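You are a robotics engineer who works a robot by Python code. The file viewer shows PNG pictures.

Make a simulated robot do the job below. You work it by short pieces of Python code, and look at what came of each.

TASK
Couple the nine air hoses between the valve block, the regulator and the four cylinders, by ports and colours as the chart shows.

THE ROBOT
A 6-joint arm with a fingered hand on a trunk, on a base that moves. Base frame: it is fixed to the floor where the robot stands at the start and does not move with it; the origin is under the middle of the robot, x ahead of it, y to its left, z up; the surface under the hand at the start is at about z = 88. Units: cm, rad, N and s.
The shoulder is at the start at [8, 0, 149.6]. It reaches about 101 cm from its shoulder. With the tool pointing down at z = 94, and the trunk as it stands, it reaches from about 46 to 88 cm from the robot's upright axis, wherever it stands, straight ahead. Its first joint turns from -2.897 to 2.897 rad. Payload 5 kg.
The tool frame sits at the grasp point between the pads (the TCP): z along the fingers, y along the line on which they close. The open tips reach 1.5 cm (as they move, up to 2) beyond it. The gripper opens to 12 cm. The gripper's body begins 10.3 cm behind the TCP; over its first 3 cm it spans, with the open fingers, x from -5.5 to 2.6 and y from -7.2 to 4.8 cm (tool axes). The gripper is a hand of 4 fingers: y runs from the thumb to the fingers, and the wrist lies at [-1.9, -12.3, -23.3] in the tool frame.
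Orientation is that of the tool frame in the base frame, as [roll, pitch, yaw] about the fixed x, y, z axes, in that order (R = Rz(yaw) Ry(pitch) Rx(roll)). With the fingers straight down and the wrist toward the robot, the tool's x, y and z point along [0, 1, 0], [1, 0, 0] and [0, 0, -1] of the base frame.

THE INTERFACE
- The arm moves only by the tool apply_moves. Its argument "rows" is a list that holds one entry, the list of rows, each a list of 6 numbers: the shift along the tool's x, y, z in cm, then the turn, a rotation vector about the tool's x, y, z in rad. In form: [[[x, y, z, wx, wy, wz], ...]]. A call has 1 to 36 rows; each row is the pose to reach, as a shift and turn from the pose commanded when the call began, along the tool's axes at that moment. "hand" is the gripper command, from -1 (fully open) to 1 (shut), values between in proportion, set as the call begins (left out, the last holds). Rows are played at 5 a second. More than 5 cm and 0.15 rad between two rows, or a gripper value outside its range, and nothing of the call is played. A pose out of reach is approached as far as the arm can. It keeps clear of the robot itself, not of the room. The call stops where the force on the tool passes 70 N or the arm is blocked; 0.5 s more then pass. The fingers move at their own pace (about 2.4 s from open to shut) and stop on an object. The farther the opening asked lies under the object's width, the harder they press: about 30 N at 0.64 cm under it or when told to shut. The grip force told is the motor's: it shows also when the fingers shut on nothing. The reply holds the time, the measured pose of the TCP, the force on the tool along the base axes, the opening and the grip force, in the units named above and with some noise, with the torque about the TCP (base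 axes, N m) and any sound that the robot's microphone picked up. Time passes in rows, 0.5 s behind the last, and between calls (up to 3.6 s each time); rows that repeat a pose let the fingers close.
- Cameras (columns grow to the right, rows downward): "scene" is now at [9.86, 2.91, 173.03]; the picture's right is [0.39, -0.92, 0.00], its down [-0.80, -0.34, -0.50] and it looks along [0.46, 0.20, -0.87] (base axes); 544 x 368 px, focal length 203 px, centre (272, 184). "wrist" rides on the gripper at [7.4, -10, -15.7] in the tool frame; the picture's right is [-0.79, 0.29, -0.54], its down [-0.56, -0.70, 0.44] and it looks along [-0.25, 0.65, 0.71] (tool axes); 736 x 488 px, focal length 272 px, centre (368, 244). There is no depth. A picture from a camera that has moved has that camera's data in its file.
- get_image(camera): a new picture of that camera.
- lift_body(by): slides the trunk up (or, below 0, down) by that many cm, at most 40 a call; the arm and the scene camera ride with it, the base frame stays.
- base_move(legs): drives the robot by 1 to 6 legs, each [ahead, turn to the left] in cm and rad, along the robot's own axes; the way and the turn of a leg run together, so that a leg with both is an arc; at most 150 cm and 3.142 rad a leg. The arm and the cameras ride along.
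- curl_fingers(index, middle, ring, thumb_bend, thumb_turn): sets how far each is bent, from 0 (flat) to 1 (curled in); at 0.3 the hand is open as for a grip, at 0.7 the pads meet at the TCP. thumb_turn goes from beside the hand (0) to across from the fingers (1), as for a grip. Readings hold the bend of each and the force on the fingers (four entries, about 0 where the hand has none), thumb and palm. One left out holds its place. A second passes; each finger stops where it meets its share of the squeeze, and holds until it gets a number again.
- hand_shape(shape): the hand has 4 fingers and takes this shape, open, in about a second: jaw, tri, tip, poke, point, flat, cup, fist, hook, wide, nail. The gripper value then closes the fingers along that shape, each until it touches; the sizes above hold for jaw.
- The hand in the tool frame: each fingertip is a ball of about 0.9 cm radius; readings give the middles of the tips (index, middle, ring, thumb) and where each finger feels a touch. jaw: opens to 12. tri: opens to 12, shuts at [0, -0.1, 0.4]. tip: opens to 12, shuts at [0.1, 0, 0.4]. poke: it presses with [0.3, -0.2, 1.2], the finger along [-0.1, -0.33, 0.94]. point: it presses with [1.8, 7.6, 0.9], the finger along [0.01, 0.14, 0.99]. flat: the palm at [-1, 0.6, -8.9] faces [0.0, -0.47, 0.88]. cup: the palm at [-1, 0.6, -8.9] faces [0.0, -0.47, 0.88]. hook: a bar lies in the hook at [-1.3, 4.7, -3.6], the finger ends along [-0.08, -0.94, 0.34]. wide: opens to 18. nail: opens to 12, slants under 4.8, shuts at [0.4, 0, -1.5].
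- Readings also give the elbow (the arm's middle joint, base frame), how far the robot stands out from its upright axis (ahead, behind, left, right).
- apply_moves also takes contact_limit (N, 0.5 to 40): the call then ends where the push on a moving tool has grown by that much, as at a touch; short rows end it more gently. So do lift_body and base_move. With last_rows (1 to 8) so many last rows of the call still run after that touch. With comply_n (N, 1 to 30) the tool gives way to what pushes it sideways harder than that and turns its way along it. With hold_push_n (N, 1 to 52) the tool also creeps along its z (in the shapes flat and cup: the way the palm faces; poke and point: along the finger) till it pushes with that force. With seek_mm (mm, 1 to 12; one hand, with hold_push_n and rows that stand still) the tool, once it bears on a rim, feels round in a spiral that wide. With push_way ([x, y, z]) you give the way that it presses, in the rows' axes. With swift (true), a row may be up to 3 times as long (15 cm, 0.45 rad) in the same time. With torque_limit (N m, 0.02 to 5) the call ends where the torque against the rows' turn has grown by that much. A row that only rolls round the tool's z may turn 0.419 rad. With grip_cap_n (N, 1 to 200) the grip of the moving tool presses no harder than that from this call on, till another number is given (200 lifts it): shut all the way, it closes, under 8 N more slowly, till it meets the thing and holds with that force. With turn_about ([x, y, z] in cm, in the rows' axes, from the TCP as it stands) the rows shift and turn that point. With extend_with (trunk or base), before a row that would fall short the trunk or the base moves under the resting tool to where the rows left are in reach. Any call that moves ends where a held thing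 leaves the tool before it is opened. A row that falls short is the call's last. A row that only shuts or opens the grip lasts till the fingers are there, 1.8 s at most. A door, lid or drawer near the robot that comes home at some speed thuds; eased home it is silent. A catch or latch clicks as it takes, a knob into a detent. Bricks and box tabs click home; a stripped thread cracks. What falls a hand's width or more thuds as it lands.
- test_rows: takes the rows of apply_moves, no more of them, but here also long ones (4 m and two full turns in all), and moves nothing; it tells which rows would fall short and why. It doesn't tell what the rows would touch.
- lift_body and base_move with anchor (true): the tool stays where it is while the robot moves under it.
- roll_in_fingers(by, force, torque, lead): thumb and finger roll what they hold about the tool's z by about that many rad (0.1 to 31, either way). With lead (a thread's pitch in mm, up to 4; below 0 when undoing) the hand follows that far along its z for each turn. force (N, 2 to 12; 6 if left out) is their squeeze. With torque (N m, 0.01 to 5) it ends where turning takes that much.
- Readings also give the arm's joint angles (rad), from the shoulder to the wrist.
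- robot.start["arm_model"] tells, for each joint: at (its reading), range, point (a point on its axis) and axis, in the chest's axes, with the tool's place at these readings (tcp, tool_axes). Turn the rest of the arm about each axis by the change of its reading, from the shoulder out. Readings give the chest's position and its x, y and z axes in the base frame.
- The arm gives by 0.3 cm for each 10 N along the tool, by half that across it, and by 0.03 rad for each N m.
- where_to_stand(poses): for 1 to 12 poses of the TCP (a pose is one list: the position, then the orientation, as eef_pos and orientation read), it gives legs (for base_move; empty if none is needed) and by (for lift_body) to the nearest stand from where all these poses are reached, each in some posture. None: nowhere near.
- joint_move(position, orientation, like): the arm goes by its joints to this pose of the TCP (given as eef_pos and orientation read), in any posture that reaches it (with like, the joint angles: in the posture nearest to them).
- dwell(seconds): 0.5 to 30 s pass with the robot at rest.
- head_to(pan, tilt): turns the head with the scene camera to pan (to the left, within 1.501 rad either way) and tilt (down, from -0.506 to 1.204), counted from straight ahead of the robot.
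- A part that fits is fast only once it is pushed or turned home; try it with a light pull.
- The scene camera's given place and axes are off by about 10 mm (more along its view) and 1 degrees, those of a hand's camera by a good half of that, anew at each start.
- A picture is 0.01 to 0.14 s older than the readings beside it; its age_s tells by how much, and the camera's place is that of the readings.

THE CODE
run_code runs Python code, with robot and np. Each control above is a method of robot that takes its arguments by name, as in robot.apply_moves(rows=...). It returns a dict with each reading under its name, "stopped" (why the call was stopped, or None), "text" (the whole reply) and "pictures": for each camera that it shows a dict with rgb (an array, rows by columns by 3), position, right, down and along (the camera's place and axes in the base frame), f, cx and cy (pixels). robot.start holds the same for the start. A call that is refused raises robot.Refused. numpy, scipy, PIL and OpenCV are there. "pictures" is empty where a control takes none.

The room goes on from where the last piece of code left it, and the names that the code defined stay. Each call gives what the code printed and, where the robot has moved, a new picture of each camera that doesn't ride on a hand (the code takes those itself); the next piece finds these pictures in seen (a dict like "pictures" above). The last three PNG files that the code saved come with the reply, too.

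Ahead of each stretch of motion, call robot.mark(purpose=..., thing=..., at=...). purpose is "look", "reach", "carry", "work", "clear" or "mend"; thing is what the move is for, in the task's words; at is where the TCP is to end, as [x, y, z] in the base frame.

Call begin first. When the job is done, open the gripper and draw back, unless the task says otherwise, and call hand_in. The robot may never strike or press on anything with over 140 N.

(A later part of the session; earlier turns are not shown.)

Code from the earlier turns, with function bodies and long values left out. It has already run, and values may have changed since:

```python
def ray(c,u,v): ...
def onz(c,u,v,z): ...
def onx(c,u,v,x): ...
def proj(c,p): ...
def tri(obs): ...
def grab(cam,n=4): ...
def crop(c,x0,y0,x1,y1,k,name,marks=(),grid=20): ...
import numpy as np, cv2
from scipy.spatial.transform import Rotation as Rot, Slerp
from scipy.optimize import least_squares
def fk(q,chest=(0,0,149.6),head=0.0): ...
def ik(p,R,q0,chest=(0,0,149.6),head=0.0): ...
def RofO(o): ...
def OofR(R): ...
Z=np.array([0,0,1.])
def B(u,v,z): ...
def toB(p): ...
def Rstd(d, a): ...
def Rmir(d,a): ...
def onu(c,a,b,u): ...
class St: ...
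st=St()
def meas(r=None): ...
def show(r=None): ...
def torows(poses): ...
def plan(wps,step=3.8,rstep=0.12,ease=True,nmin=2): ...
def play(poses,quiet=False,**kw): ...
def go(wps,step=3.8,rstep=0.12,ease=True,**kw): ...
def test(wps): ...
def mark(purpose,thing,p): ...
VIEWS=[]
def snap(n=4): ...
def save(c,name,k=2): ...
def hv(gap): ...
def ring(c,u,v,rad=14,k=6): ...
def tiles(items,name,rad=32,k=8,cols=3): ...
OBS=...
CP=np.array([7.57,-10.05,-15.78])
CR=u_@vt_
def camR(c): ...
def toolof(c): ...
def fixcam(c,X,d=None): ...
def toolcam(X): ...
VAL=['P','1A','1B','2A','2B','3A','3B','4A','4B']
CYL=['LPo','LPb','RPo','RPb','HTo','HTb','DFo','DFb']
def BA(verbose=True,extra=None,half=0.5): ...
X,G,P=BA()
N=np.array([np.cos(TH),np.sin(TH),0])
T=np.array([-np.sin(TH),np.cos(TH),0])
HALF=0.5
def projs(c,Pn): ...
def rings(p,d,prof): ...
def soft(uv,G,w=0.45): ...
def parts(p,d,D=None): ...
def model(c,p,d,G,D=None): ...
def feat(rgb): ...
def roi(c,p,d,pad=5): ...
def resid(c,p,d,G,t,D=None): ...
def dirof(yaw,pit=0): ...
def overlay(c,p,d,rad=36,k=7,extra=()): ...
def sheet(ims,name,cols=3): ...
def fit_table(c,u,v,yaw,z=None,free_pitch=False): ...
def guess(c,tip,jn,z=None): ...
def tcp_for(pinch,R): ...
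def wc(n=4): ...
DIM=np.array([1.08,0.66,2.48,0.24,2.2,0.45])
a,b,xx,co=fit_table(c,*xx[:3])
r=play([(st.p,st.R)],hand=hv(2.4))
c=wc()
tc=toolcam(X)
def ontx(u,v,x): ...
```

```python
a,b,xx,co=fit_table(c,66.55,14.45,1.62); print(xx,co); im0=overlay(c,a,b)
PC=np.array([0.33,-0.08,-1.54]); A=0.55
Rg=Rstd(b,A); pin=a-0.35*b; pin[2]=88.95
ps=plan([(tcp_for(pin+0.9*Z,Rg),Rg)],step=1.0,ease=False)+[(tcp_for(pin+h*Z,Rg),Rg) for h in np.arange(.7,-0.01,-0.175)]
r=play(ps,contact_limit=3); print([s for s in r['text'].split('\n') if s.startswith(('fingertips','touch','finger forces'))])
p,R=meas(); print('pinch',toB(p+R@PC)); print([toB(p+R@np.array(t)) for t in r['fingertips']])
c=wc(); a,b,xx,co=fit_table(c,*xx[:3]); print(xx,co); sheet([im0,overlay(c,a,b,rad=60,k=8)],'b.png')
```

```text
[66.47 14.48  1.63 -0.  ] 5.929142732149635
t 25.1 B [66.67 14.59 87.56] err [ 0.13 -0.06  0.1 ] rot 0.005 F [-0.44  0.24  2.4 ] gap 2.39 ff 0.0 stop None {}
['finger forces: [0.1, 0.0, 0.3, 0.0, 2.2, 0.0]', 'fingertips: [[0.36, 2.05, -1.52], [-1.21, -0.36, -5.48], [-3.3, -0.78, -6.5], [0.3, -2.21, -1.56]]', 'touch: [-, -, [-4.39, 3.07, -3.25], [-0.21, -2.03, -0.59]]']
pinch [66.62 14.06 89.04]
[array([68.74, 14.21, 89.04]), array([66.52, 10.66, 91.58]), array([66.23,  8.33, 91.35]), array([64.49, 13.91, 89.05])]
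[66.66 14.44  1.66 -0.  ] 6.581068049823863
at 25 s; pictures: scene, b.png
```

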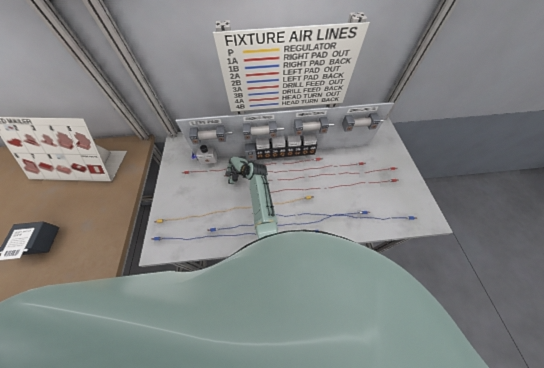

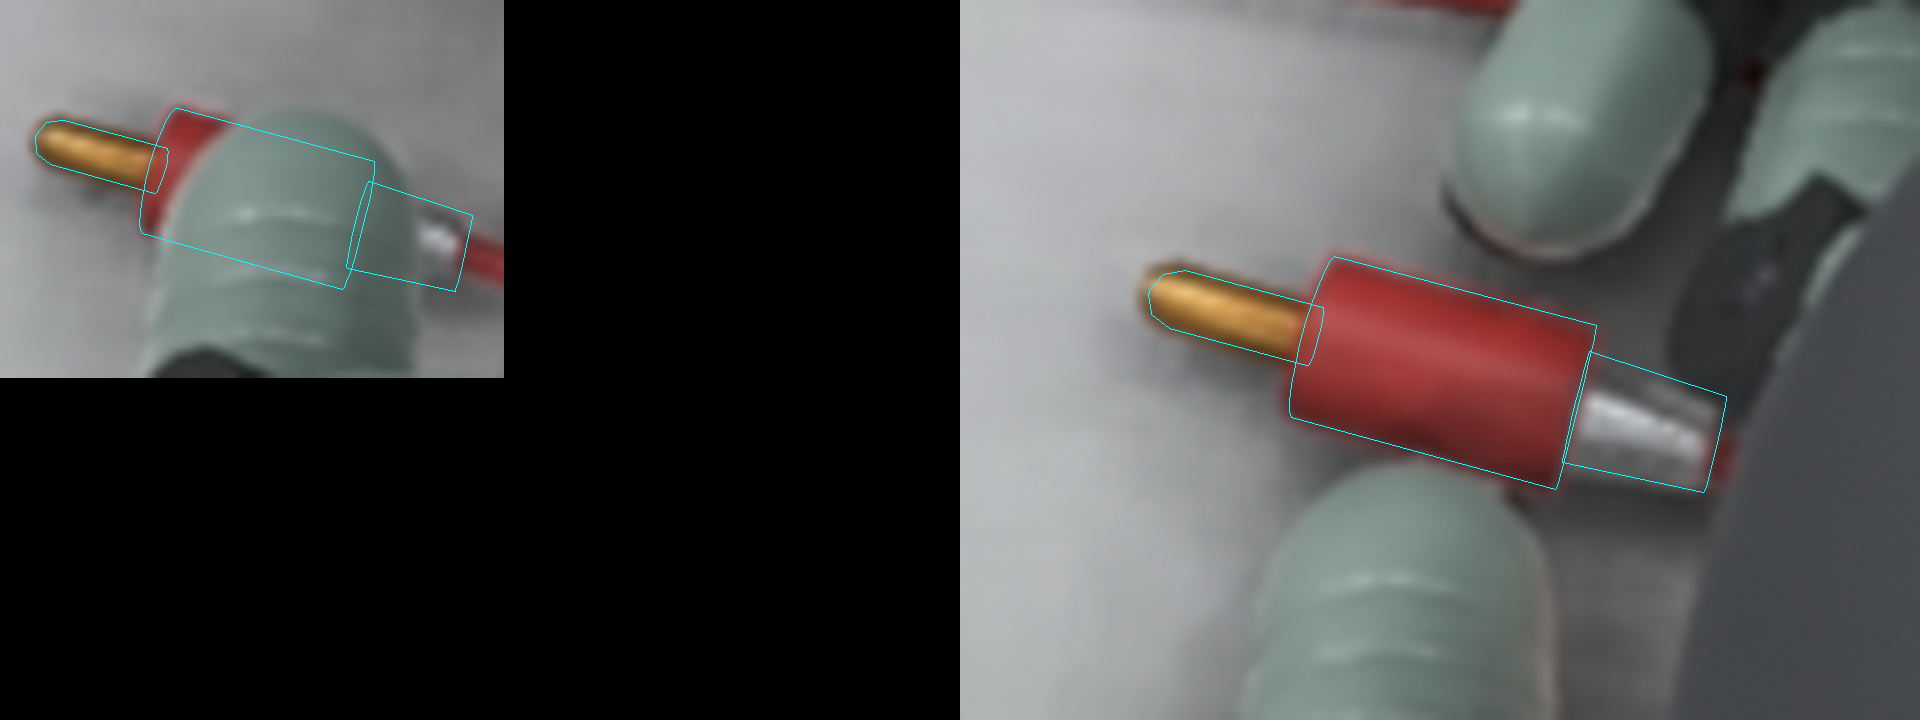

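```python
def fing(r=None):
    r=r or st.r; print([s for s in r['text'].split('\n') if s.startswith(('fingertips','touch','finger forces','bend','sound','heard'))])
dn=[float(x) for x in st.R.T@(-Z)]
r=play([(st.p,st.R)]*4,hand=1,grip_cap_n=5,hold_push_n=3,push_way=dn); fing()
p,R=meas(); print([toB(p+R@np.array(t)) for t in r['fingertips']])
c=wc(); sheet([overlay(c,a,b,rad=60,k=9)],'b.png')
```

```text
t 27.2 B [66.64 14.59 87.54] err [0. 0. 0.] rot 0.000 F [-1.16  0.18  2.7 ] gap 0.79 ff 4.9 stop None {}
['bend: [0.74, 1.0, 1.0, 0.48, 1.0]', 'finger forces: [4.2, 0.0, 0.0, 0.0, 6.4, 0.1]', 'fingertips: [[0.52, 1.08, -1.46], [-1.01, -0.33, -6.65], [-3.35, -0.69, -7.58], [0.32, -1.6, -1.67]]', 'touch: [[0.38, 0.5, -1.32], -, -, [0.05, -1.06, -1.18]]']
[array([67.74, 14.32, 89.05]), array([66.54, 10.21, 92.66]), array([66.31,  7.72, 92.22]), array([65.08, 13.9 , 89.13])]
at 27 s; pictures: scene, b.png
```

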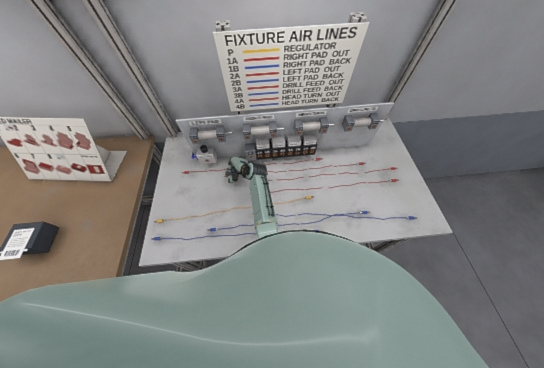

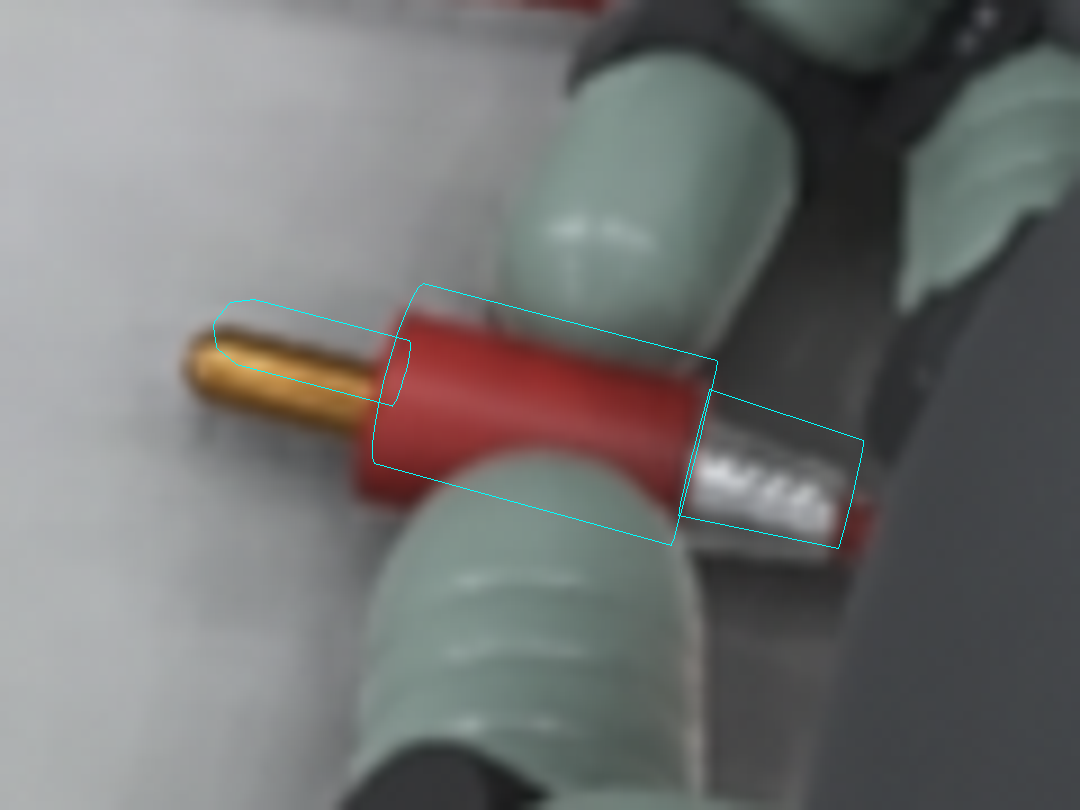

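```python
mark('carry','second red hose to port 2A',st.p+3*Z)
r=play([(st.p+h*Z,st.R) for h in (0.4,1.0,1.8,2.5,3.0)]); fing()
lib5=r'''
def fit_hand(c,tips,p0,d0,wy=1.0):
    """plug pose in the tool frame; c: raw wrist picture"""
    k=dict(toolcam(X)); k['rgb']=c['rgb']; tips=np.array(tips)
    y0=(tips[0,1]+tips[3,1])/2+YOFF
    def pd(x):
        d=np.array([np.cos(x[3])*np.cos(x[4]),np.sin(x[4]),np.sin(x[3])*np.cos(x[4])]); return x[:3],d
    x=np.r_[p0,np.arctan2(d0[2],d0[0]),np.arcsin(d0[1])]; yw=x[4]
    for pad in (12,6,4):
        G,t=roi(k,*pd(x),pad)
        s=least_squares(lambda y:np.r_[resid(k,*pd(y),G,t),wy*(y[1]-y0)*15,wy*(y[4]-yw)*12],x,x_scale=0.05,loss='soft_l1',f_scale=0.3); x=s.x
    return (*pd(x),x,s.cost,k)
YOFF=0.0
'''
exec(lib5)
c=snap(); ph,dh,xh,co,k=fit_hand(c,r['fingertips'],np.array([0.4,-0.25,-1.1]),np.array([np.cos(A),0,np.sin(A)])); print(xh,co)
ph2,dh2,xh2,co,k=fit_hand(c,r['fingertips'],ph,dh,0.05); print(xh2,co)
sheet([overlay(k,ph,dh,rad=50,k=8),overlay(k,ph2,dh2,rad=50,k=8)],'b.png'); save(c,'a.png')
```

```text
t 28.6 B [66.51 14.6  90.2 ] err [-0.13  0.01 -0.34] rot 0.000 F [ 0.48 -0.38  0.  ] gap 0.75 ff 3.1 stop None {}
['bend: [0.74, 0.97, 0.99, 0.48, 1.0]', 'finger forces: [2.7, 0.0, 0.0, 0.0, 2.8, 0.1]', 'fingertips: [[0.49, 1.11, -1.38], [-1.07, -0.44, -6.29], [-3.29, -0.72, -7.36], [0.38, -1.66, -1.71]]', 'touch: [[0.43, 0.54, -1.32], -, -, [0.19, -0.92, -1.37]]']
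[ 0.61 -0.32 -1.17  0.51 -0.1 ] 9.433642596968037
[ 0.66 -0.41 -1.31  0.53 -0.08] 8.85291516840754
at 29 s; pictures: scene, b.png, a.png
```

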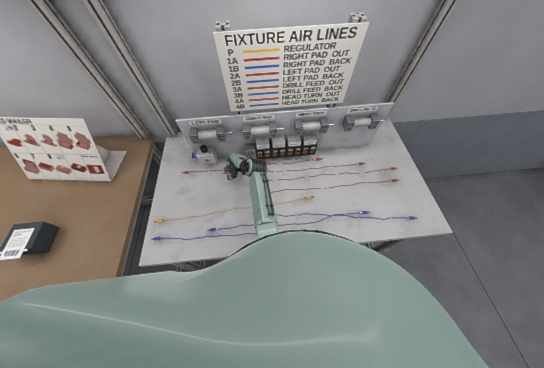

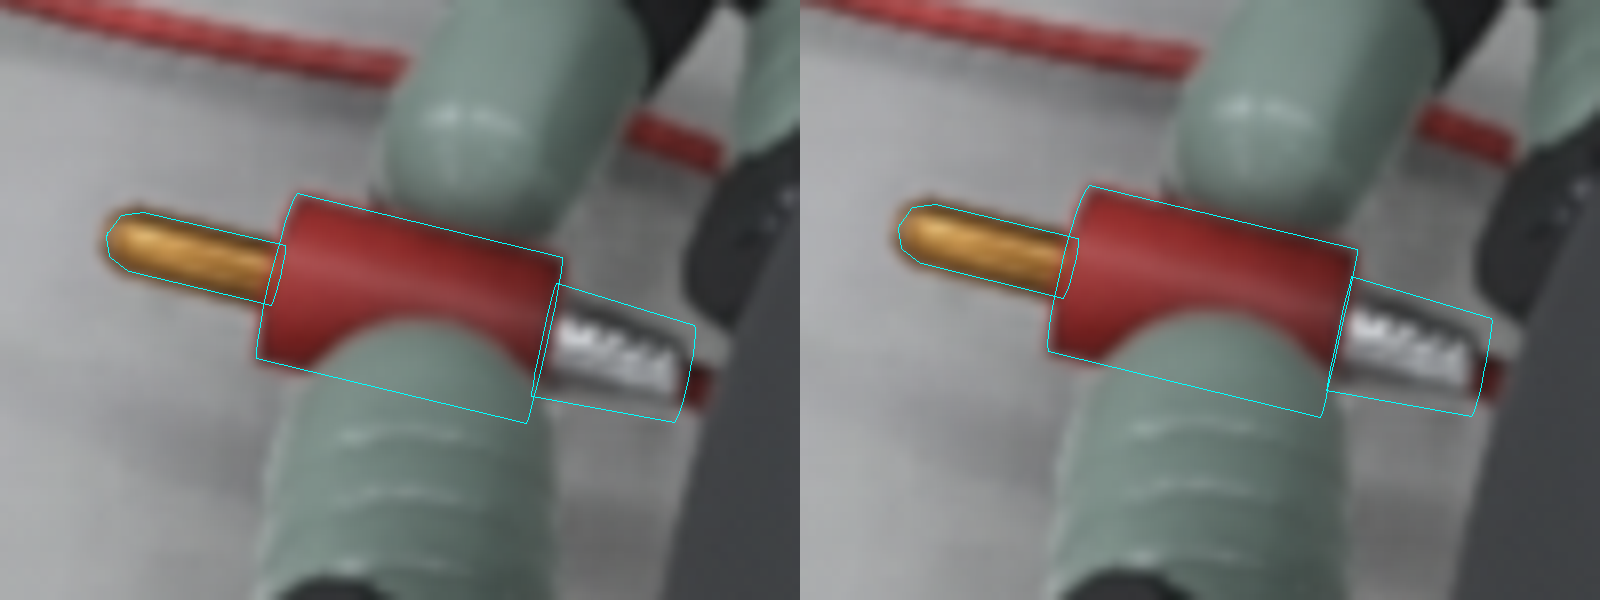

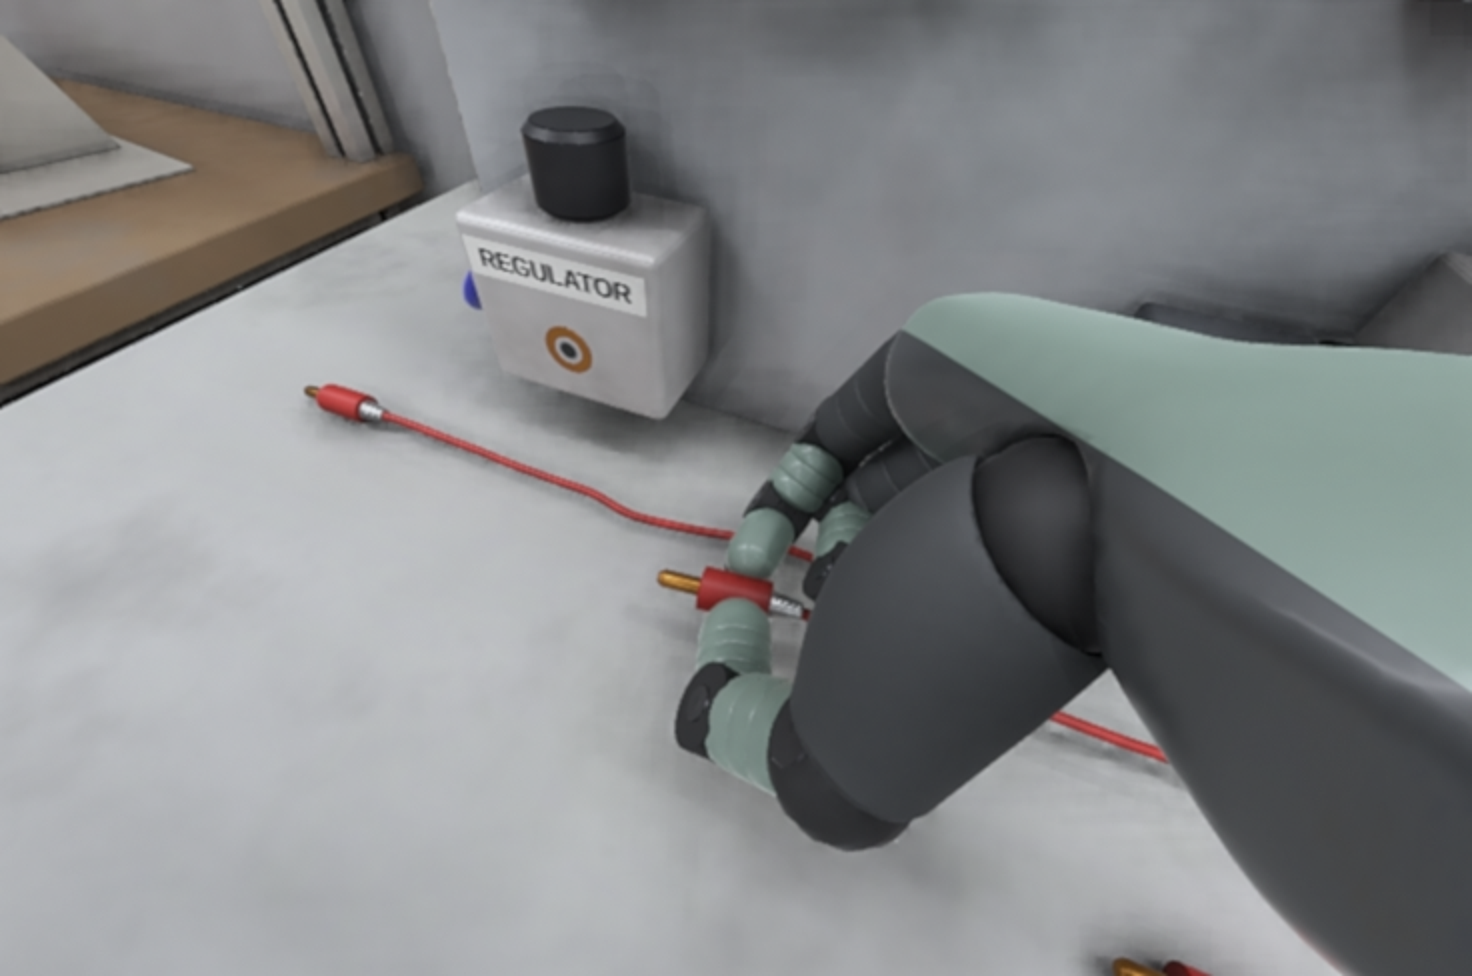

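```python
def resync(c): st.p,st.R=toolof(c)
resync(c)
r=play([(st.p,st.R)]*3,hand=1,grip_cap_n=14); fing()
c=snap(); ph,dh,xh,co,k=fit_hand(c,r['fingertips'],ph,dh); print(xh,co)
ph2,dh2,xh2,co,k=fit_hand(c,r['fingertips'],ph,dh,0.05); print(xh2,co)
sheet([overlay(k,ph,dh,rad=50,k=8),overlay(k,ph2,dh2,rad=50,k=8)],'b.png')
```

```text
t 29.4 B [66.53 14.6  90.19] err [-0.22  0.06  0.1 ] rot 0.004 F [0.42 0.34 1.  ] gap 0.63 ff 5.7 stop None {}
['bend: [0.75, 1.0, 1.0, 0.48, 1.0]', 'finger forces: [5.2, 0.0, 0.0, 0.1, 5.0, 0.1]', 'fingertips: [[0.49, 1.11, -1.38], [-1.07, -0.3, -6.84], [-3.33, -0.49, -7.69], [0.23, -1.62, -1.77]]', 'touch: [[0.31, 0.41, -1.35], -, -, [0.22, -0.95, -1.43]]']
[ 0.66 -0.4  -1.24  0.53 -0.1 ] 11.583288543185606
[ 0.7  -0.48 -1.35  0.55 -0.08] 10.832816515180983
at 29 s; pictures: scene, b.png
```

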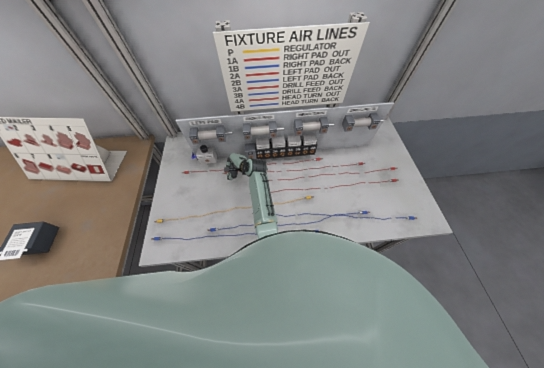

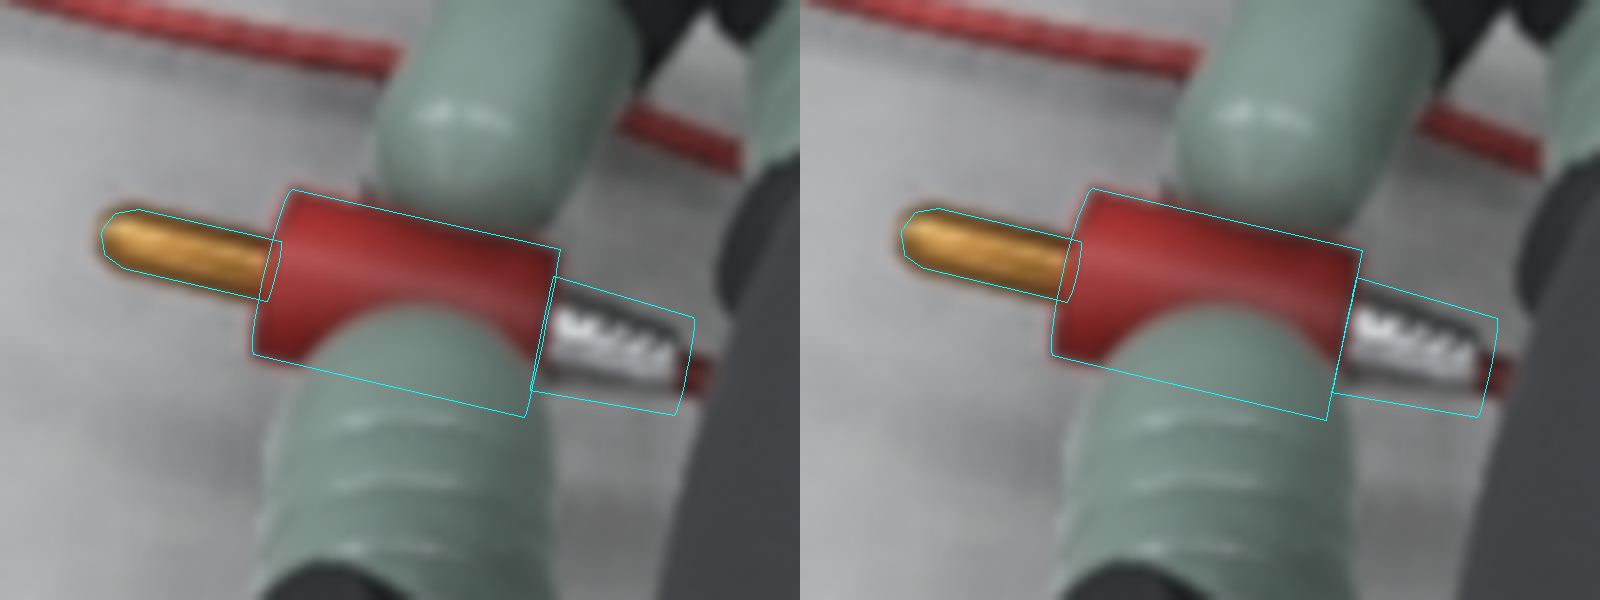

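```python
for i,c in enumerate(VIEWS):
    p,R=toolof(c); print(i,'cam in tool',c['tR'].T@(c['position']-c['tp']),'toolof-read',toB(p-c['tp']),(Rot.from_matrix(c['tR'].T@R).as_rotvec()*1000).round(1),'read-cmd',toB(c['tp']-c['cp']),(Rot.from_matrix(c['cR'].T@c['tR']).as_rotvec()*1000).round(1))
for i in range(4):
    g=robot.get_image(camera='wrist'); k=g['pictures']['wrist']; print(k['position'],k['along'].round(4).tolist(),k['age_s'],g['taken'])
print(g['text'])
```

```text
0 cam in tool [  7.57 -10.05 -15.79] toolof-read [ 0.   -0.    0.01] [ 0.2  0.1 -0.2] read-cmd [0. 0. 0.] [0. 0. 0.]
1 cam in tool [  7.57 -10.05 -15.78] toolof-read [-0.   -0.01  0.01] [-0.2 -0.1  0.3] read-cmd [-0.01  0.    0.02] [0. 0. 0.]
2 cam in tool [  7.62 -10.03 -15.68] toolof-read [ 0.03  0.05 -0.08] [-0.2 -0.5  0.8] read-cmd [0.18 0.08 0.21] [-0.   1.6 -1. ]
3 cam in tool [  7.61  -9.9  -15.65] toolof-read [ 0.14  0.07 -0.1 ] [-0.6 -0.9  1.7] read-cmd [-0.09 -0.11  0.14] [ 4.7 -1.  -0.2]
4 cam in tool [  7.52 -10.   -15.58] toolof-read [ 0.03  0.05 -0.21] [ 1.3 -0.8 -0.8] read-cmd [0.05 0.17 0.19] [-0.5  4.  -0.2]
5 cam in tool [  7.62  -9.74 -15.71] toolof-read [ 0.3   0.02 -0.05] [ 1.4 -3.3 -0.5] read-cmd [-0.1   0.12  0.09] [-1.3  3.  -1.9]
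6 cam in tool [  7.52  -9.98 -15.63] toolof-read [ 0.09 -0.   -0.15] [-2.7 -0.1  3.4] read-cmd [0. 0. 0.] [0. 0. 0.]
7 cam in tool [  7.53  -9.89 -15.62] toolof-read [ 0.16  0.04 -0.16] [-0.9  0.5  2.4] read-cmd [-0.    0.12  0.54] [-3.5  4.  -7.4]
8 cam in tool [  7.42 -10.01 -15.64] toolof-read [ 0.05 -0.1  -0.2 ] [-1.5 -2.1  1.6] read-cmd [-0.07  0.15 -0.03] [ 2.8  2.  -4.9]
9 cam in tool [  7.55  -9.97 -15.57] toolof-read [ 0.05  0.1  -0.2 ] [1.2 0.4 1.6] read-cmd [0. 0. 0.] [0. 0. 0.]
10 cam in tool [  7.45  -9.97 -15.63] toolof-read [ 0.08 -0.06 -0.2 ] [-1.6 -1.5  2.6] read-cmd [0. 0. 0.] [0. 0. 0.]
11 cam in tool [  7.45  -9.96 -15.63] toolof-read [ 0.08 -0.06 -0.2 ] [-0.3 -1.5  3. ] read-cmd [0.   0.   0.03] [-1.6  0.  -0.8]
12 cam in tool [  7.52  -9.99 -15.71] toolof-read [ 0.07 -0.05 -0.09] [-1.4 -0.9  2.3] read-cmd [ 0.13 -0.06  0.1 ] [-0.2  5.   1.3]
13 cam in tool [  7.5   -9.98 -15.71] toolof-read [ 0.07 -0.04 -0.1 ] [-0.1 -1.   0.8] read-cmd [0. 0. 0.] [0. 0. 0.]
14 cam in tool [  7.49  -9.83 -15.7 ] toolof-read [ 0.24 -0.07 -0.11] [-1.3 -2.3  0.4] read-cmd [-0.13  0.01 -0.34] [0. 0. 0.]
15 cam in tool [  7.51  -9.84 -15.69] toolof-read [ 0.24 -0.05 -0.1 ] [-2.  -2.   1.7] read-cmd [-0.22  0.06  0.1 ] [ 2.4  2.3 -2.1]
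[ 44.03  37.93 107.49] [0.4716, 0.4799, -0.7398] 0.045 
[ 44.03  37.93 107.49] [0.4716, 0.4799, -0.7398] 0.045 
[ 44.03  37.93 107.49] [0.4716, 0.4799, -0.7398] 0.045 
[ 44.03  37.93 107.49] [0.4716, 0.4799, -0.7398] 0.045 
taken
at 29 s; pictures: none, as the robot has not moved
```

```python
P0_=dict(P)
def addrings(i,names=None,XX=None,tol=7):
    c=fixcam(VIEWS[i],X); out=[]
    for k in (names or VAL+CYL+['REG']):
        if k not in P or any(o[0]==i and o[1]==k for o in OBS): continue
        q=P[k]-c['position']; z=q@c['along']
        if z<3: continue
        uv=projs(c,[P[k]])[0]; rp=projs(c,rings(P[k],N,[(0,1.15 if k in CYL else 0.95)])); rad=np.abs(rp-uv).max()
        if rp.min()<2 or rp[:,0].max()>733 or rp[:,1].max()>485: continue
        a=ringfit(c,P[k],k)
        if a is not None: OBS.append((i,k,*a)); out.append((k,(np.array(a)-uv).round(2).tolist()))
    return out
RR={'c':(0.55,1.08),'v':(0.45,0.85)}
def ringfit(c,p,k,ret=False):
    ro=RR['c' if k in CYL else 'v']
    uv=projs(c,rings(p,N,[(0,ro[1]+0.45)])); x0,y0=np.maximum(np.floor(uv.min(0)-3).astype(int),0); x1,y1=np.minimum(np.ceil(uv.max(0)+3).astype(int),[735,487])
    xs,ys=np.meshgrid(np.arange(x0,x1+1),np.arange(y0,y1+1)); G=np.c_[xs.ravel(),ys.ravel()].astype(float)
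    a=c['rgb'][y0:y1+1,x0:x1+1].astype(float).reshape(-1,3); t=a[:,0]-a[:,2]
    m=soft(uv,G,1)>0.1; G=G[m]; t=t[m]
    def f(x):
        q=p+x[0]*T+x[1]*Z
        return (x[4]+x[5]*(soft(projs(c,rings(q,N,[(0,x[3])])),G,0.55)-soft(projs(c,rings(q,N,[(0,x[2])])),G,0.55))-t)/20
    if np.percentile(t,95)-np.percentile(t,10)<30: return None
    s=least_squares(f,[0,0,ro[0],ro[1],np.percentile(t,10),np.percentile(t,95)-np.percentile(t,10)],x_scale=[.05,.05,.05,.05,5,5],loss='soft_l1')
    rms=np.sqrt(np.mean(s.fun**2))*20/s.x[5]
    if ret: return s.x,rms
    if rms>0.09 or abs(s.x[3]-ro[1])>0.1 or np.hypot(*s.x[:2])>0.8: return None
    return tuple(projs(c,[p+s.x[0]*T+s.x[1]*Z])[0])
for i,k in [(4,'LPb'),(4,'REG'),(3,'P'),(2,'1A'),(2,'2B'),(6,'REG'),(3,'RPo'),(0,'2B')]: print(i,k,ringfit(fixcam(VIEWS[i],X),P[k],k,True))
```

```text
4 LPb (array([ 0.02, -0.09,  0.6 ,  1.04, -9.15, 77.68]), np.float64(0.044478087645560105))
4 REG (array([ 0.03, -0.11,  0.56,  1.04,  0.56, 58.78]), np.float64(0.05826638032818268))
3 P (array([-0.08, -0.01,  0.49,  1.07, -5.84, 66.24]), np.float64(0.05173487756551772))
2 1A (array([ 0.01,  0.06,  0.45,  1.12,  2.48, 67.64]), np.float64(0.07491870593137523))
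2 2B (array([ 0.03,  0.06,  0.42,  1.13,  1.46, 66.21]), np.float64(0.06919140928127258))
6 REG (array([-0.1 ,  0.04,  0.6 ,  1.02,  0.36, 74.57]), np.float64(0.0515318184117234))
3 RPo (array([-0.08, -0.02,  0.58,  1.04, -8.77, 81.53]), np.float64(0.03751899488143739))
0 2B (array([ 0.03, -0.12,  0.42,  1.09,  2.59, 53.06]), np.float64(0.09476112774641637))
at 29 s; pictures: none, as the robot has not moved
```

```python
RR={'c':(0.55,1.06),'v':(0.55,1.06)}
keep=[(o[0],o[1]) for o in OBS if o[1] in VAL+CYL+['REG']]
new=[]
for i,k in keep:
    c=fixcam(VIEWS[i],X); x,rms=ringfit(c,P[k],k,True); new.append((i,k,*projs(c,[P[k]+x[0]*T+x[1]*Z])[0]))
OBS=[o for o in OBS if o[1] not in VAL+CYL+['REG']]+new
for i in range(5,16): print(i,addrings(i))
def useread(c):
    c.setdefault('rep',{k:c[k] for k in ('position','right','down','along')})
    R=c['tR']@CR; c.update(position=c['tp']+c['tR']@CP,right=R[:,0],down=R[:,1],along=R[:,2])
def userep(c):
    if 'rep' in c: c.update(c['rep'])
print('--- reported'); Xa,Ga,Pa=BA()
for c in VIEWS: useread(c)
print('--- reading'); Xb,Gb,Pb=BA()
```

```text
5 [('REG', [-0.14, -1.33])]
6 [('REG', [1.0, -0.2])]
7 [('REG', [-0.15, 0.55])]
8 [('REG', [1.14, 1.0])]
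9 [('REG', [-0.12, 0.13])]
10 [('REG', [0.75, 0.98])]
11 [('REG', [0.76, 1.06])]
12 [('REG', [0.94, -0.26])]
13 [('REG', [0.92, -0.23])]
14 [('REG', [1.64, 0.75])]
15 [('REG', [1.59, 0.6])]
--- reported
cost 47.371464385044305 62
X [0.28 0.15 1.34] [-0.002, 0.0051, -0.0186, 0.0019] sd [0.06 0.08 0.18] [0.0028, 0.0016, 0.0016, 0.0027]
G [0.5003, 72.7823, 72.7534, 93.8479, 107.6045] [0.002, 0.157, 0.134, 0.231, 0.153]
1A [72.78 -1.88 93.85] [0.13 0.12 0.23]
1B [72.78 -5.46 93.85] [0.14 0.11 0.23]
2A [72.78 -9.36 93.85] [0.14 0.09 0.23]
2B [ 72.78 -12.95  93.85] [0.14 0.09 0.23]
3A [ 72.78 -16.85  93.85] [0.15 0.08 0.23]
3B [ 72.78 -20.44  93.85] [0.15 0.08 0.23]
4A [ 72.78 -24.35  93.85] [0.16 0.08 0.23]
4B [ 72.78 -27.95  93.85] [0.16 0.09 0.23]
DFo [ 72.75 -42.3  107.6 ] [0.14 0.11 0.15]
HTb [ 72.75 -30.94 107.6 ] [0.13 0.09 0.15]
HTo [ 72.75 -19.71 107.61] [0.13 0.07 0.15]
LPb [ 72.75  13.98 107.61] [0.14 0.1  0.15]
LPo [ 72.75  25.12 107.6 ] [0.14 0.14 0.15]
P [72.82  2.57 93.81] [0.14 0.13 0.23]
REG [72.89 24.02 93.76] [0.12 0.15 0.17]
RPb [ 72.75  -8.43 107.6 ] [0.13 0.07 0.15]
RPo [ 72.75   2.72 107.61] [0.13 0.08 0.15]
r1j [70.59 33.36 88.98] [0.13 0.3  0.29]
r1t [70.51 37.49 89.06] [0.13 0.35 0.3 ]
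r3j [61.44 -2.27 89.22] [0.12 0.09 0.22]
r3t [61.54  2.14 89.05] [0.12 0.1  0.22]
r4j [54.95 -0.03 89.17] [0.1  0.09 0.21]
r4t [55.05  4.32 89.07] [0.1  0.09 0.21]
0 [ 0.01 -0.01  0.  ] [0.0001, 0.0001, 0.0004]
2 [ 0.   -0.02 -0.02] [-0.001, 0.0004, -0.0004]
3 [-0.03  0.02 -0.  ] [0.0002, -0.0009, -0.0004]
4 [ 0.04 -0.01  0.01] [0.0006, 0.0009, 0.0002]
5 [-0.01 -0.05 -0.06] [-0.0015, 0.0008, -0.0005]
6 [-0.02 -0.   -0.01] [-0.0004, -0.0002, -0.0002]
7 [ 0.04 -0.01  0.01] [0.0003, 0.0008, 0.0003]
8 [-0.    0.02  0.03] [0.0007, -0.0004, 0.0001]
9 [ 0.03 -0.02 -0.01] [-0.0001, 0.0007, 0.0002]
10 [0.01 0.02 0.03] [0.0007, -0.0001, 0.0002]
11 [0.01 0.02 0.03] [0.0008, -0.0001, 0.0002]
12 [-0.01 -0.01 -0.02] [-0.0005, -0.0001, -0.0002]
13 [-0.01 -0.01 -0.02] [-0.0004, -0.0001, -0.0002]
14 [-0.03  0.03  0.02] [0.0004, -0.0009, -0.0001]
15 [-0.03  0.02  0.02] [0.0003, -0.0008, -0.0001]
--- reading
cost 45.80488547315799 62
X [0.32 0.12 1.28] [-0.0031, 0.0035, -0.0196, 0.0021] sd [0.06 0.08 0.18] [0.0028, 0.0016, 0.0016, 0.0027]
G [0.5013, 72.609, 72.5764, 94.0672, 107.8124] [0.002, 0.156, 0.133, 0.23, 0.153]
1A [72.61 -1.98 94.07] [0.13 0.12 0.23]
1B [72.61 -5.56 94.07] [0.14 0.11 0.23]
2A [72.61 -9.44 94.07] [0.14 0.09 0.23]
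2B [ 72.61 -13.02  94.07] [0.14 0.09 0.23]
3A [ 72.61 -16.91  94.07] [0.15 0.08 0.23]
3B [ 72.61 -20.49  94.07] [0.15 0.08 0.23]
4A [ 72.61 -24.38  94.07] [0.15 0.08 0.23]
4B [ 72.61 -27.96  94.07] [0.16 0.09 0.23]
DFo [ 72.58 -42.23 107.81] [0.14 0.11 0.15]
HTb [ 72.58 -30.93 107.81] [0.13 0.09 0.15]
HTo [ 72.58 -19.78 107.81] [0.13 0.07 0.15]
LPb [ 72.58  13.87 107.81] [0.13 0.1  0.15]
LPo [ 72.58  25.   107.81] [0.14 0.14 0.15]
P [72.64  2.47 94.02] [0.14 0.13 0.23]
REG [72.67 23.9  94.01] [0.12 0.15 0.16]
RPb [ 72.58  -8.54 107.81] [0.13 0.07 0.15]
RPo [ 72.58   2.59 107.81] [0.13 0.08 0.15]
r1j [70.35 33.19 89.29] [0.13 0.3  0.29]
r1t [70.25 37.28 89.39] [0.13 0.35 0.3 ]
r3j [61.29 -2.37 89.42] [0.12 0.09 0.22]
r3t [61.39  2.04 89.26] [0.11 0.1  0.22]
r4j [54.8  -0.14 89.37] [0.1  0.09 0.21]
r4t [54.9   4.21 89.27] [0.1  0.09 0.21]
0 [ 0.01 -0.01  0.  ] [0.0001, 0.0002, 0.0]
2 [-0.01 -0.01 -0.02] [-0.0008, 0.0002, -0.0006]
3 [-0.01  0.04  0.02] [0.001, -0.0008, 0.0003]
4 [-0.01 -0.02 -0.02] [-0.0008, -0.0001, -0.0002]
5 [ 0.03 -0.01 -0.  ] [0.0001, 0.0008, 0.0002]
6 [-0.02  0.   -0.01] [-0.0003, -0.0003, -0.0002]
7 [ 0.04 -0.    0.02] [0.0006, 0.0005, 0.0003]
8 [-0.01 -0.01 -0.02] [-0.0005, 0.0001, -0.0002]
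9 [-0.06  0.   -0.03] [-0.0008, -0.0009, -0.0005]
10 [ 0.01 -0.01 -0.01] [-0.0002, 0.0004, 0.0]
11 [ 0.01 -0.01 -0.01] [-0.0003, 0.0004, -0.0]
12 [-0.01  0.   -0.  ] [-0.0001, -0.0003, -0.0001]
13 [-0.03  0.01 -0.01] [-0.0002, -0.0005, -0.0003]
14 [0.03 0.02 0.05] [0.0012, 0.0001, 0.0004]
15 [0.03 0.02 0.05] [0.0012, 0.0002, 0.0004]
at 29 s; pictures: none, as the robot has not moved
```

```python
def usemean(c):
    c.setdefault('rep',{k:c[k] for k in ('position','right','down','along')})
    R=Rot.from_matrix([c['tR']@CR,camR(c['rep'])]).mean().as_matrix()
    c.update(position=(c['tp']+c['tR']@CP+c['rep']['position'])/2,right=R[:,0],down=R[:,1],along=R[:,2])
for c in VIEWS: usemean(c)
_snap=snap
def snap(n=4):
    c=_snap(n); usemean(c); return c
def extra(X,G,P): return [(P[k][2]-88.75)/0.15 for k in ('r3t','r4t','r3j','r4j')]+[(G[0]-0.5)/0.002,(G[1]-G[2])/0.03,(P['P']@N-G[1])/0.03,(P['REG']@N-G[1])/0.03,(P['P'][2]-G[3])/0.02,(P['REG'][2]-G[3])/0.03]
X,G,P=BA(False,extra); print(X.round(4).tolist(),G); print({k:toB(P[k]).round(2).tolist() for k in P})
def Rins(dh,roll=0.0,d=None,mir=False):
    d=N if d is None else d
    e2=np.array([0,1.,0]); e2=e2-dh*(e2@dh); e2/=np.linalg.norm(e2)
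    f2=np.cross(d,Z); f2/=np.linalg.norm(f2); f2=f2*(-1 if mir else 1); f2=Rot.from_rotvec(d*roll).apply(f2)
    return np.c_[d,f2,np.cross(d,f2)]@np.c_[dh,e2,np.cross(dh,e2)].T
def at_plug(center,R): return (center-R@ph,R)
st.p,st.R=meas()
Ri=Rins(dh); sl=Slerp([0,1],Rot.from_matrix([st.R,Ri]))
tgt=P['2A']-N*(DIM[2]+6)
wps=[at_plug(B(63.5,12,94),sl(0.2).as_matrix()),at_plug(B(62,1,95.5),sl(0.7).as_matrix()),at_plug(tgt,Ri)]
test(wps)
mark('carry','second red hose to port 2A',at_plug(P['2A']-N*1.1,Ri)[0])
r=go(wps,step=3.0,rstep=0.11); fing()
c=snap(); ph,dh,xh,co,k=fit_hand(c,r['fingertips'],ph,dh); print(xh,co); print(addrings(len(VIEWS)-1))
save(c,'a.png'); sheet([overlay(k,ph,dh,rad=50,k=8)],'b.png')
```

```text
[0.333, 0.2036, 1.6405, -0.0024, 0.0034, -0.0179, 0.0007] [  0.5   72.9   72.87  93.62 107.4 ]
{'1A': [72.89, -1.89, 93.62], '1B': [72.89, -5.49, 93.62], '2A': [72.89, -9.39, 93.62], '2B': [72.89, -12.99, 93.62], '3A': [72.89, -16.9, 93.62], '3B': [72.88, -20.49, 93.62], '4A': [72.88, -24.4, 93.62], '4B': [72.88, -28.0, 93.62], 'DFo': [72.85, -42.37, 107.4], 'HTb': [72.86, -31.02, 107.4], 'HTo': [72.86, -19.79, 107.4], 'LPb': [72.88, 14.0, 107.4], 'LPo': [72.89, 25.19, 107.4], 'P': [72.9, 2.56, 93.62], 'REG': [72.91, 24.05, 93.63], 'RPb': [72.87, -8.49, 107.4], 'RPo': [72.87, 2.7, 107.4], 'r1j': [70.66, 33.45, 88.8], 'r1t': [70.57, 37.58, 88.89], 'r3j': [61.55, -2.28, 88.88], 'r3t': [61.64, 2.15, 88.77], 'r4j': [55.03, -0.03, 88.86], 'r4t': [55.13, 4.33, 88.78]}
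every row is in reach
fingertips at the last pose, as now bent (base frame): [[61.5, 21.3, 94.1], [57.0, 20.9, 97.9], [54.8, 20.2, 97.5], [60.1, 23.6, 94.2]]
t 33.5 B [64.42 -9.65 92.68] err [-0.01  0.15  0.45] rot 0.011 F [ 0.03 -0.36 -0.3 ] gap 0.56 ff 5.8 stop None {}
['bend: [0.75, 1.0, 1.0, 0.48, 1.0]', 'finger forces: [6.3, 0.0, 0.0, 0.0, 6.4, 0.0]', 'fingertips: [[0.43, 0.96, -1.3], [-1.07, -0.29, -6.88], [-3.23, -0.45, -7.79], [0.33, -1.55, -1.56]]', 'touch: [[0.4, 0.49, -1.32], -, -, [0.14, -0.92, -1.49]]']
[ 0.53 -0.28 -1.06  0.55 -0.07] 14.928943619860268
[('1A', [-3.57, 4.12]), ('1B', [-2.44, 2.75]), ('2A', [-1.72, 1.81]), ('2B', [-1.21, 1.19]), ('3A', [-0.93, 0.75]), ('4A', [-0.47, 0.15])]
at 34 s; pictures: scene, a.png, b.png
```

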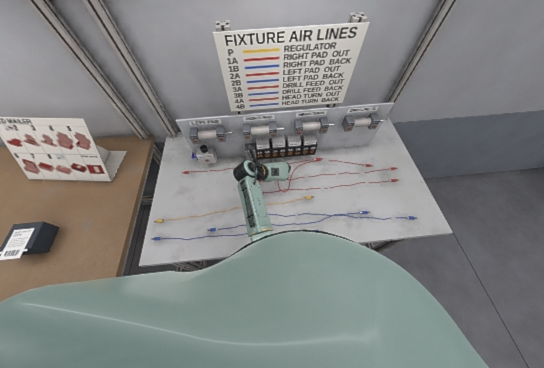

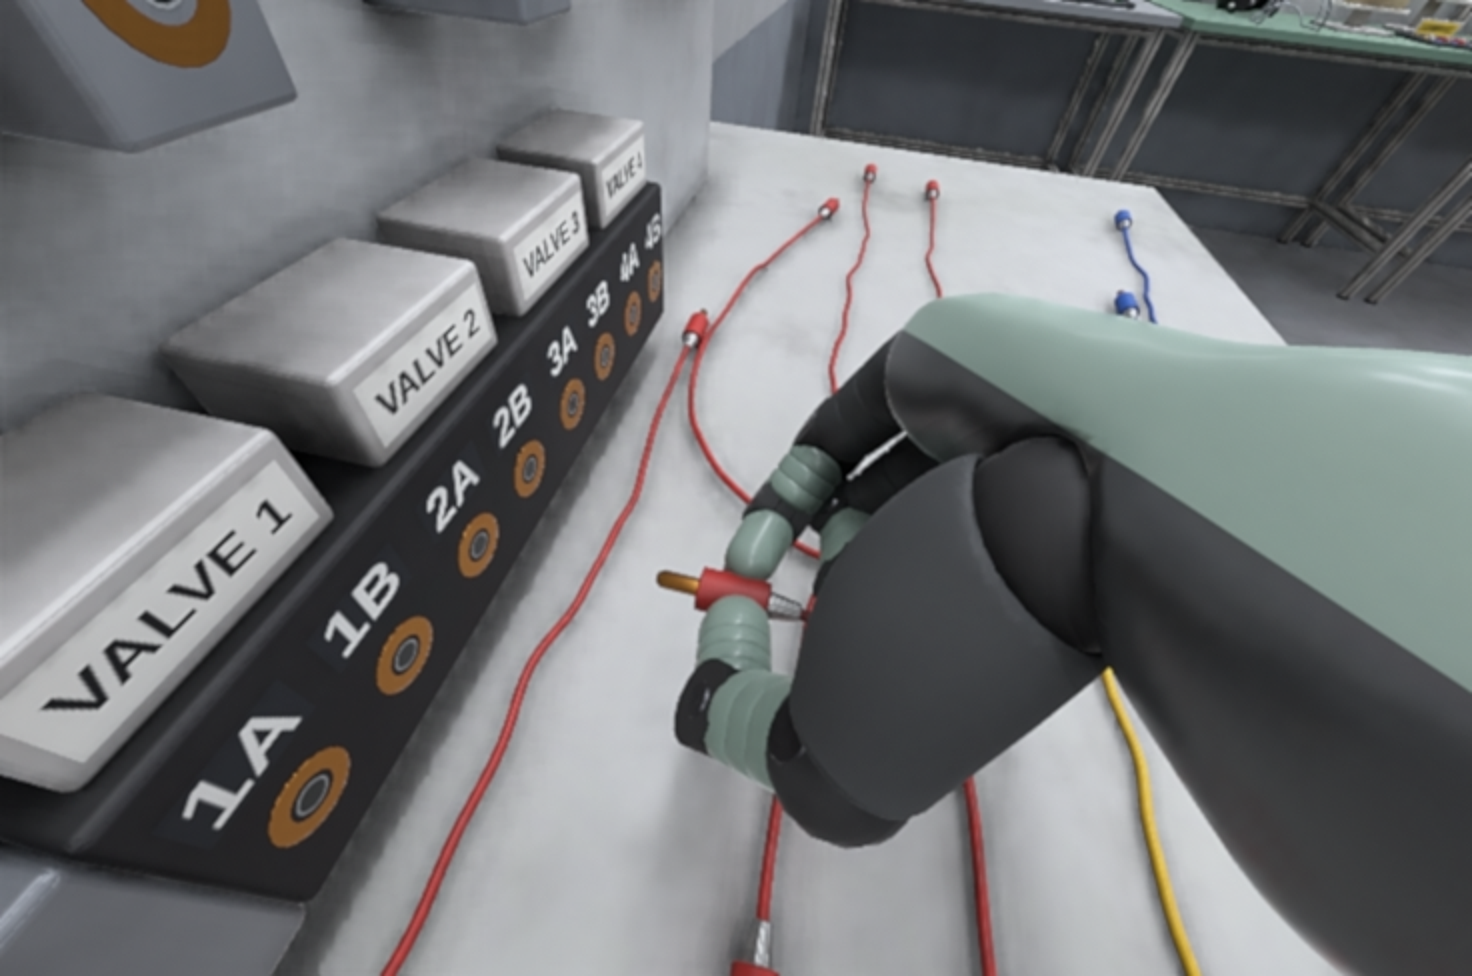

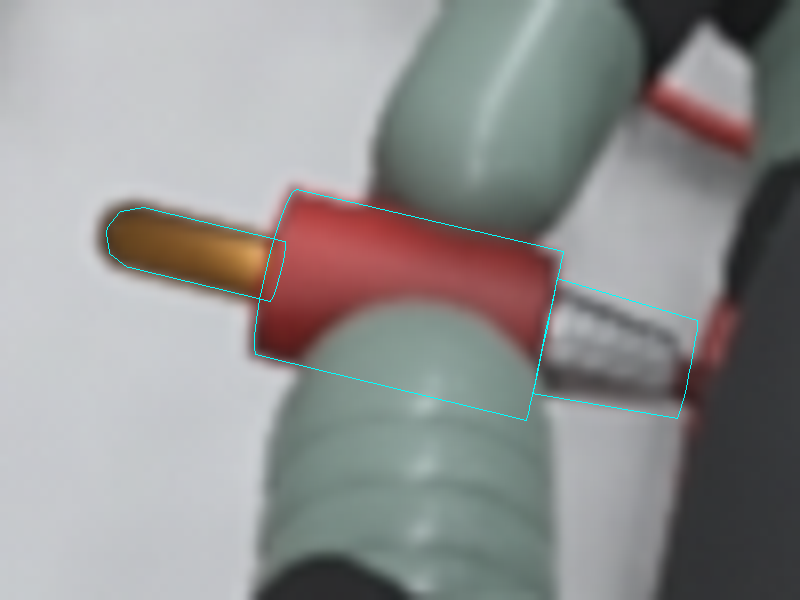

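```python
X,G,P=BA(True,extra)
print('--- without table prior'); _=BA(False); print(_[0].round(4).tolist(),_[1], toB(_[2]['2A']))
for wy in (1,0.05):
    ph,dh,xh,co,k=fit_hand(c,st.r['fingertips'],ph,dh,wy); print(xh,co)
    tp,tR=toolof(c); print('tip',toB(tp+tR@(ph+dh*DIM[2])),'dir',toB(tR@dh))
```

```text
cost 48.78787268973934 84
X [0.32 0.15 1.76] [-0.0034, 0.0022, -0.0176, -0.0002] sd [0.04 0.05 0.08] [0.0016, 0.0014, 0.0011, 0.0022]
G [0.4989, 72.9611, 72.9486, 93.5844, 107.353] [0.001, 0.046, 0.048, 0.077, 0.068]
1A [72.96 -1.74 93.58] [0.04 0.04 0.08]
1B [72.96 -5.33 93.58] [0.04 0.04 0.08]
2A [72.96 -9.24 93.58] [0.05 0.04 0.08]
2B [ 72.96 -12.84  93.58] [0.05 0.04 0.08]
3A [ 72.96 -16.76  93.58] [0.05 0.05 0.08]
3B [ 72.96 -20.34  93.58] [0.05 0.05 0.08]
4A [ 72.96 -24.27  93.59] [0.05 0.06 0.08]
4B [ 72.96 -27.85  93.58] [0.05 0.06 0.08]
DFo [ 72.95 -42.23 107.35] [0.07 0.08 0.07]
HTb [ 72.95 -30.9  107.35] [0.06 0.06 0.07]
HTo [ 72.95 -19.67 107.35] [0.05 0.05 0.07]
LPb [ 72.95  14.13 107.35] [0.05 0.06 0.07]
LPo [ 72.95  25.32 107.35] [0.06 0.07 0.07]
P [72.96  2.7  93.58] [0.05 0.05 0.08]
REG [72.95 24.18 93.59] [0.04 0.07 0.07]
RPb [ 72.95  -8.37 107.35] [0.05 0.05 0.07]
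RPo [ 72.95   2.83 107.35] [0.05 0.05 0.07]
r1j [70.67 33.58 88.77] [0.09 0.27 0.24]
r1t [70.57 37.7  88.87] [0.08 0.31 0.25]
r3j [61.61 -2.15 88.86] [0.06 0.06 0.09]
r3t [61.69  2.28 88.75] [0.06 0.06 0.09]
r4j [55.1   0.09 88.84] [0.05 0.05 0.09]
r4t [55.19  4.46 88.78] [0.05 0.05 0.09]
0 [0.01 0.03 0.02] [0.0008, -0.0007, 0.0006]
2 [-0.01 -0.01 -0.01] [-0.0003, 0.0001, -0.0005]
3 [0.01 0.01 0.  ] [0.0003, -0.0002, -0.0001]
4 [ 0.   -0.01  0.01] [0.0001, 0.0005, 0.0001]
5 [ 0.01 -0.03 -0.04] [-0.0008, 0.0008, -0.0002]
6 [-0.03 -0.   -0.02] [-0.0005, -0.0003, -0.0003]
7 [ 0.03 -0.01  0.01] [0.0003, 0.0006, 0.0003]
8 [-0.01  0.    0.  ] [-0.0, -0.0002, -0.0001]
9 [-0.01 -0.01 -0.02] [-0.0005, -0.0, -0.0002]
10 [ 0.01 -0.    0.  ] [0.0002, 0.0002, 0.0001]
11 [ 0.01 -0.    0.  ] [0.0001, 0.0002, 0.0001]
12 [-0.02  0.   -0.01] [-0.0002, -0.0003, -0.0002]
13 [-0.03  0.   -0.01] [-0.0003, -0.0004, -0.0003]
14 [-0.    0.03  0.03] [0.0008, -0.0004, 0.0001]
15 [-0.    0.02  0.03] [0.0007, -0.0003, 0.0001]
16 [ 0.02 -0.02 -0.02] [-0.0003, 0.0001, -0.0]
--- without table prior
[0.3333, 0.0788, 1.6703, -0.0041, 0.0026, -0.0173, 0.0001] [  0.5   72.94  72.93  93.7  107.47] [72.92 -9.31 93.69]
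[ 0.56 -0.22 -1.03  0.55 -0.07] 15.212490894464642
tip [66.87 -9.45 93.82] dir [ 1.   -0.03 -0.01]
[ 0.53 -0.17 -0.95  0.55 -0.07] 14.842922892277356
tip [66.88 -9.51 93.73] dir [ 1.   -0.02 -0.01]
at 34 s; pictures: none, as the robot has not moved
```

```python
def rel(dv,rot=None,n=None,step=1.5,**kw):
    st.p,st.R=meas()
    R=st.R if rot is None else rot@st.R
    c0=st.p+st.R@(ph+dh*DIM[2]); p=c0+dv-R@(ph+dh*DIM[2])
    return go([(p,R)],step=step,**kw)
def align(d,to): 
    w=np.cross(d,to); return Rot.from_rotvec(w/max(np.linalg.norm(w),1e-9)*np.arcsin(min(1,np.linalg.norm(w)))).as_matrix()
def status(port,name='b.png',refit=True,mask=True):
    global ph,dh
    c=snap(); tp,tR=toolof(c); k=dict(toolcam(X)); k['rgb']=c['rgb']
    if refit:
        kk=dict(c); kk['rgb']=c['rgb'].copy(); cf=fixcam(c,X)
        if mask:
            for q in P:
                if q in VAL+CYL+['REG'] and (P[q]-cf['position'])@cf['along']>3:
                    uv=projs(cf,rings(P[q],N,[(0,1.35)])); cv2.fillConvexPoly(kk['rgb'],np.round(uv).astype(np.int32),(20,20,20))
        ph,dh,xh,co,_=fit_hand(kk,st.r['fingertips'],ph,dh,0.4); print('hand',xh,round(co,1))
    tip=tp+tR@(ph+dh*DIM[2]); cf=fixcam(c,X)
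    print('tip-port',toB(tip-P[port]),'dir',toB(tR@dh))
    im=overlay(cf,tp+tR@ph,tR@dh,rad=70,k=8,extra=list(rings(P[port],N,[(0,1.04)])[::3])+[P[port]])
    sheet([im],name); return c,tip,tR@dh
tip=tp+tR@(ph+dh*DIM[2])
r=rel(P['2A']-0.7*N-tip,align(tR@dh,N),contact_limit=4); fing()
c,tip,d=status('2A'); save(c,'a.png')
```

```text
t 36.1 B [69.83 -9.66 92.36] err [ 0.02 -0.14 -0.14] rot 0.011 F [ 0.23  0.22 -1.  ] gap 0.56 ff 6.6 stop None {}
['bend: [0.75, 1.0, 1.0, 0.48, 1.0]', 'finger forces: [6.3, 0.1, 0.0, 0.0, 6.4, 0.0]', 'fingertips: [[0.43, 0.96, -1.3], [-1.07, -0.29, -6.88], [-3.23, -0.45, -7.79], [0.33, -1.55, -1.56]]', 'touch: [[0.45, 0.37, -1.27], -, -, [0.22, -0.88, -1.44]]']
hand [ 0.53 -0.17 -0.94  0.54 -0.07] 15.6
tip-port [-0.68 -0.1  -0.18] dir [ 1.   -0.01  0.  ]
at 36 s; pictures: scene, b.png, a.png
```

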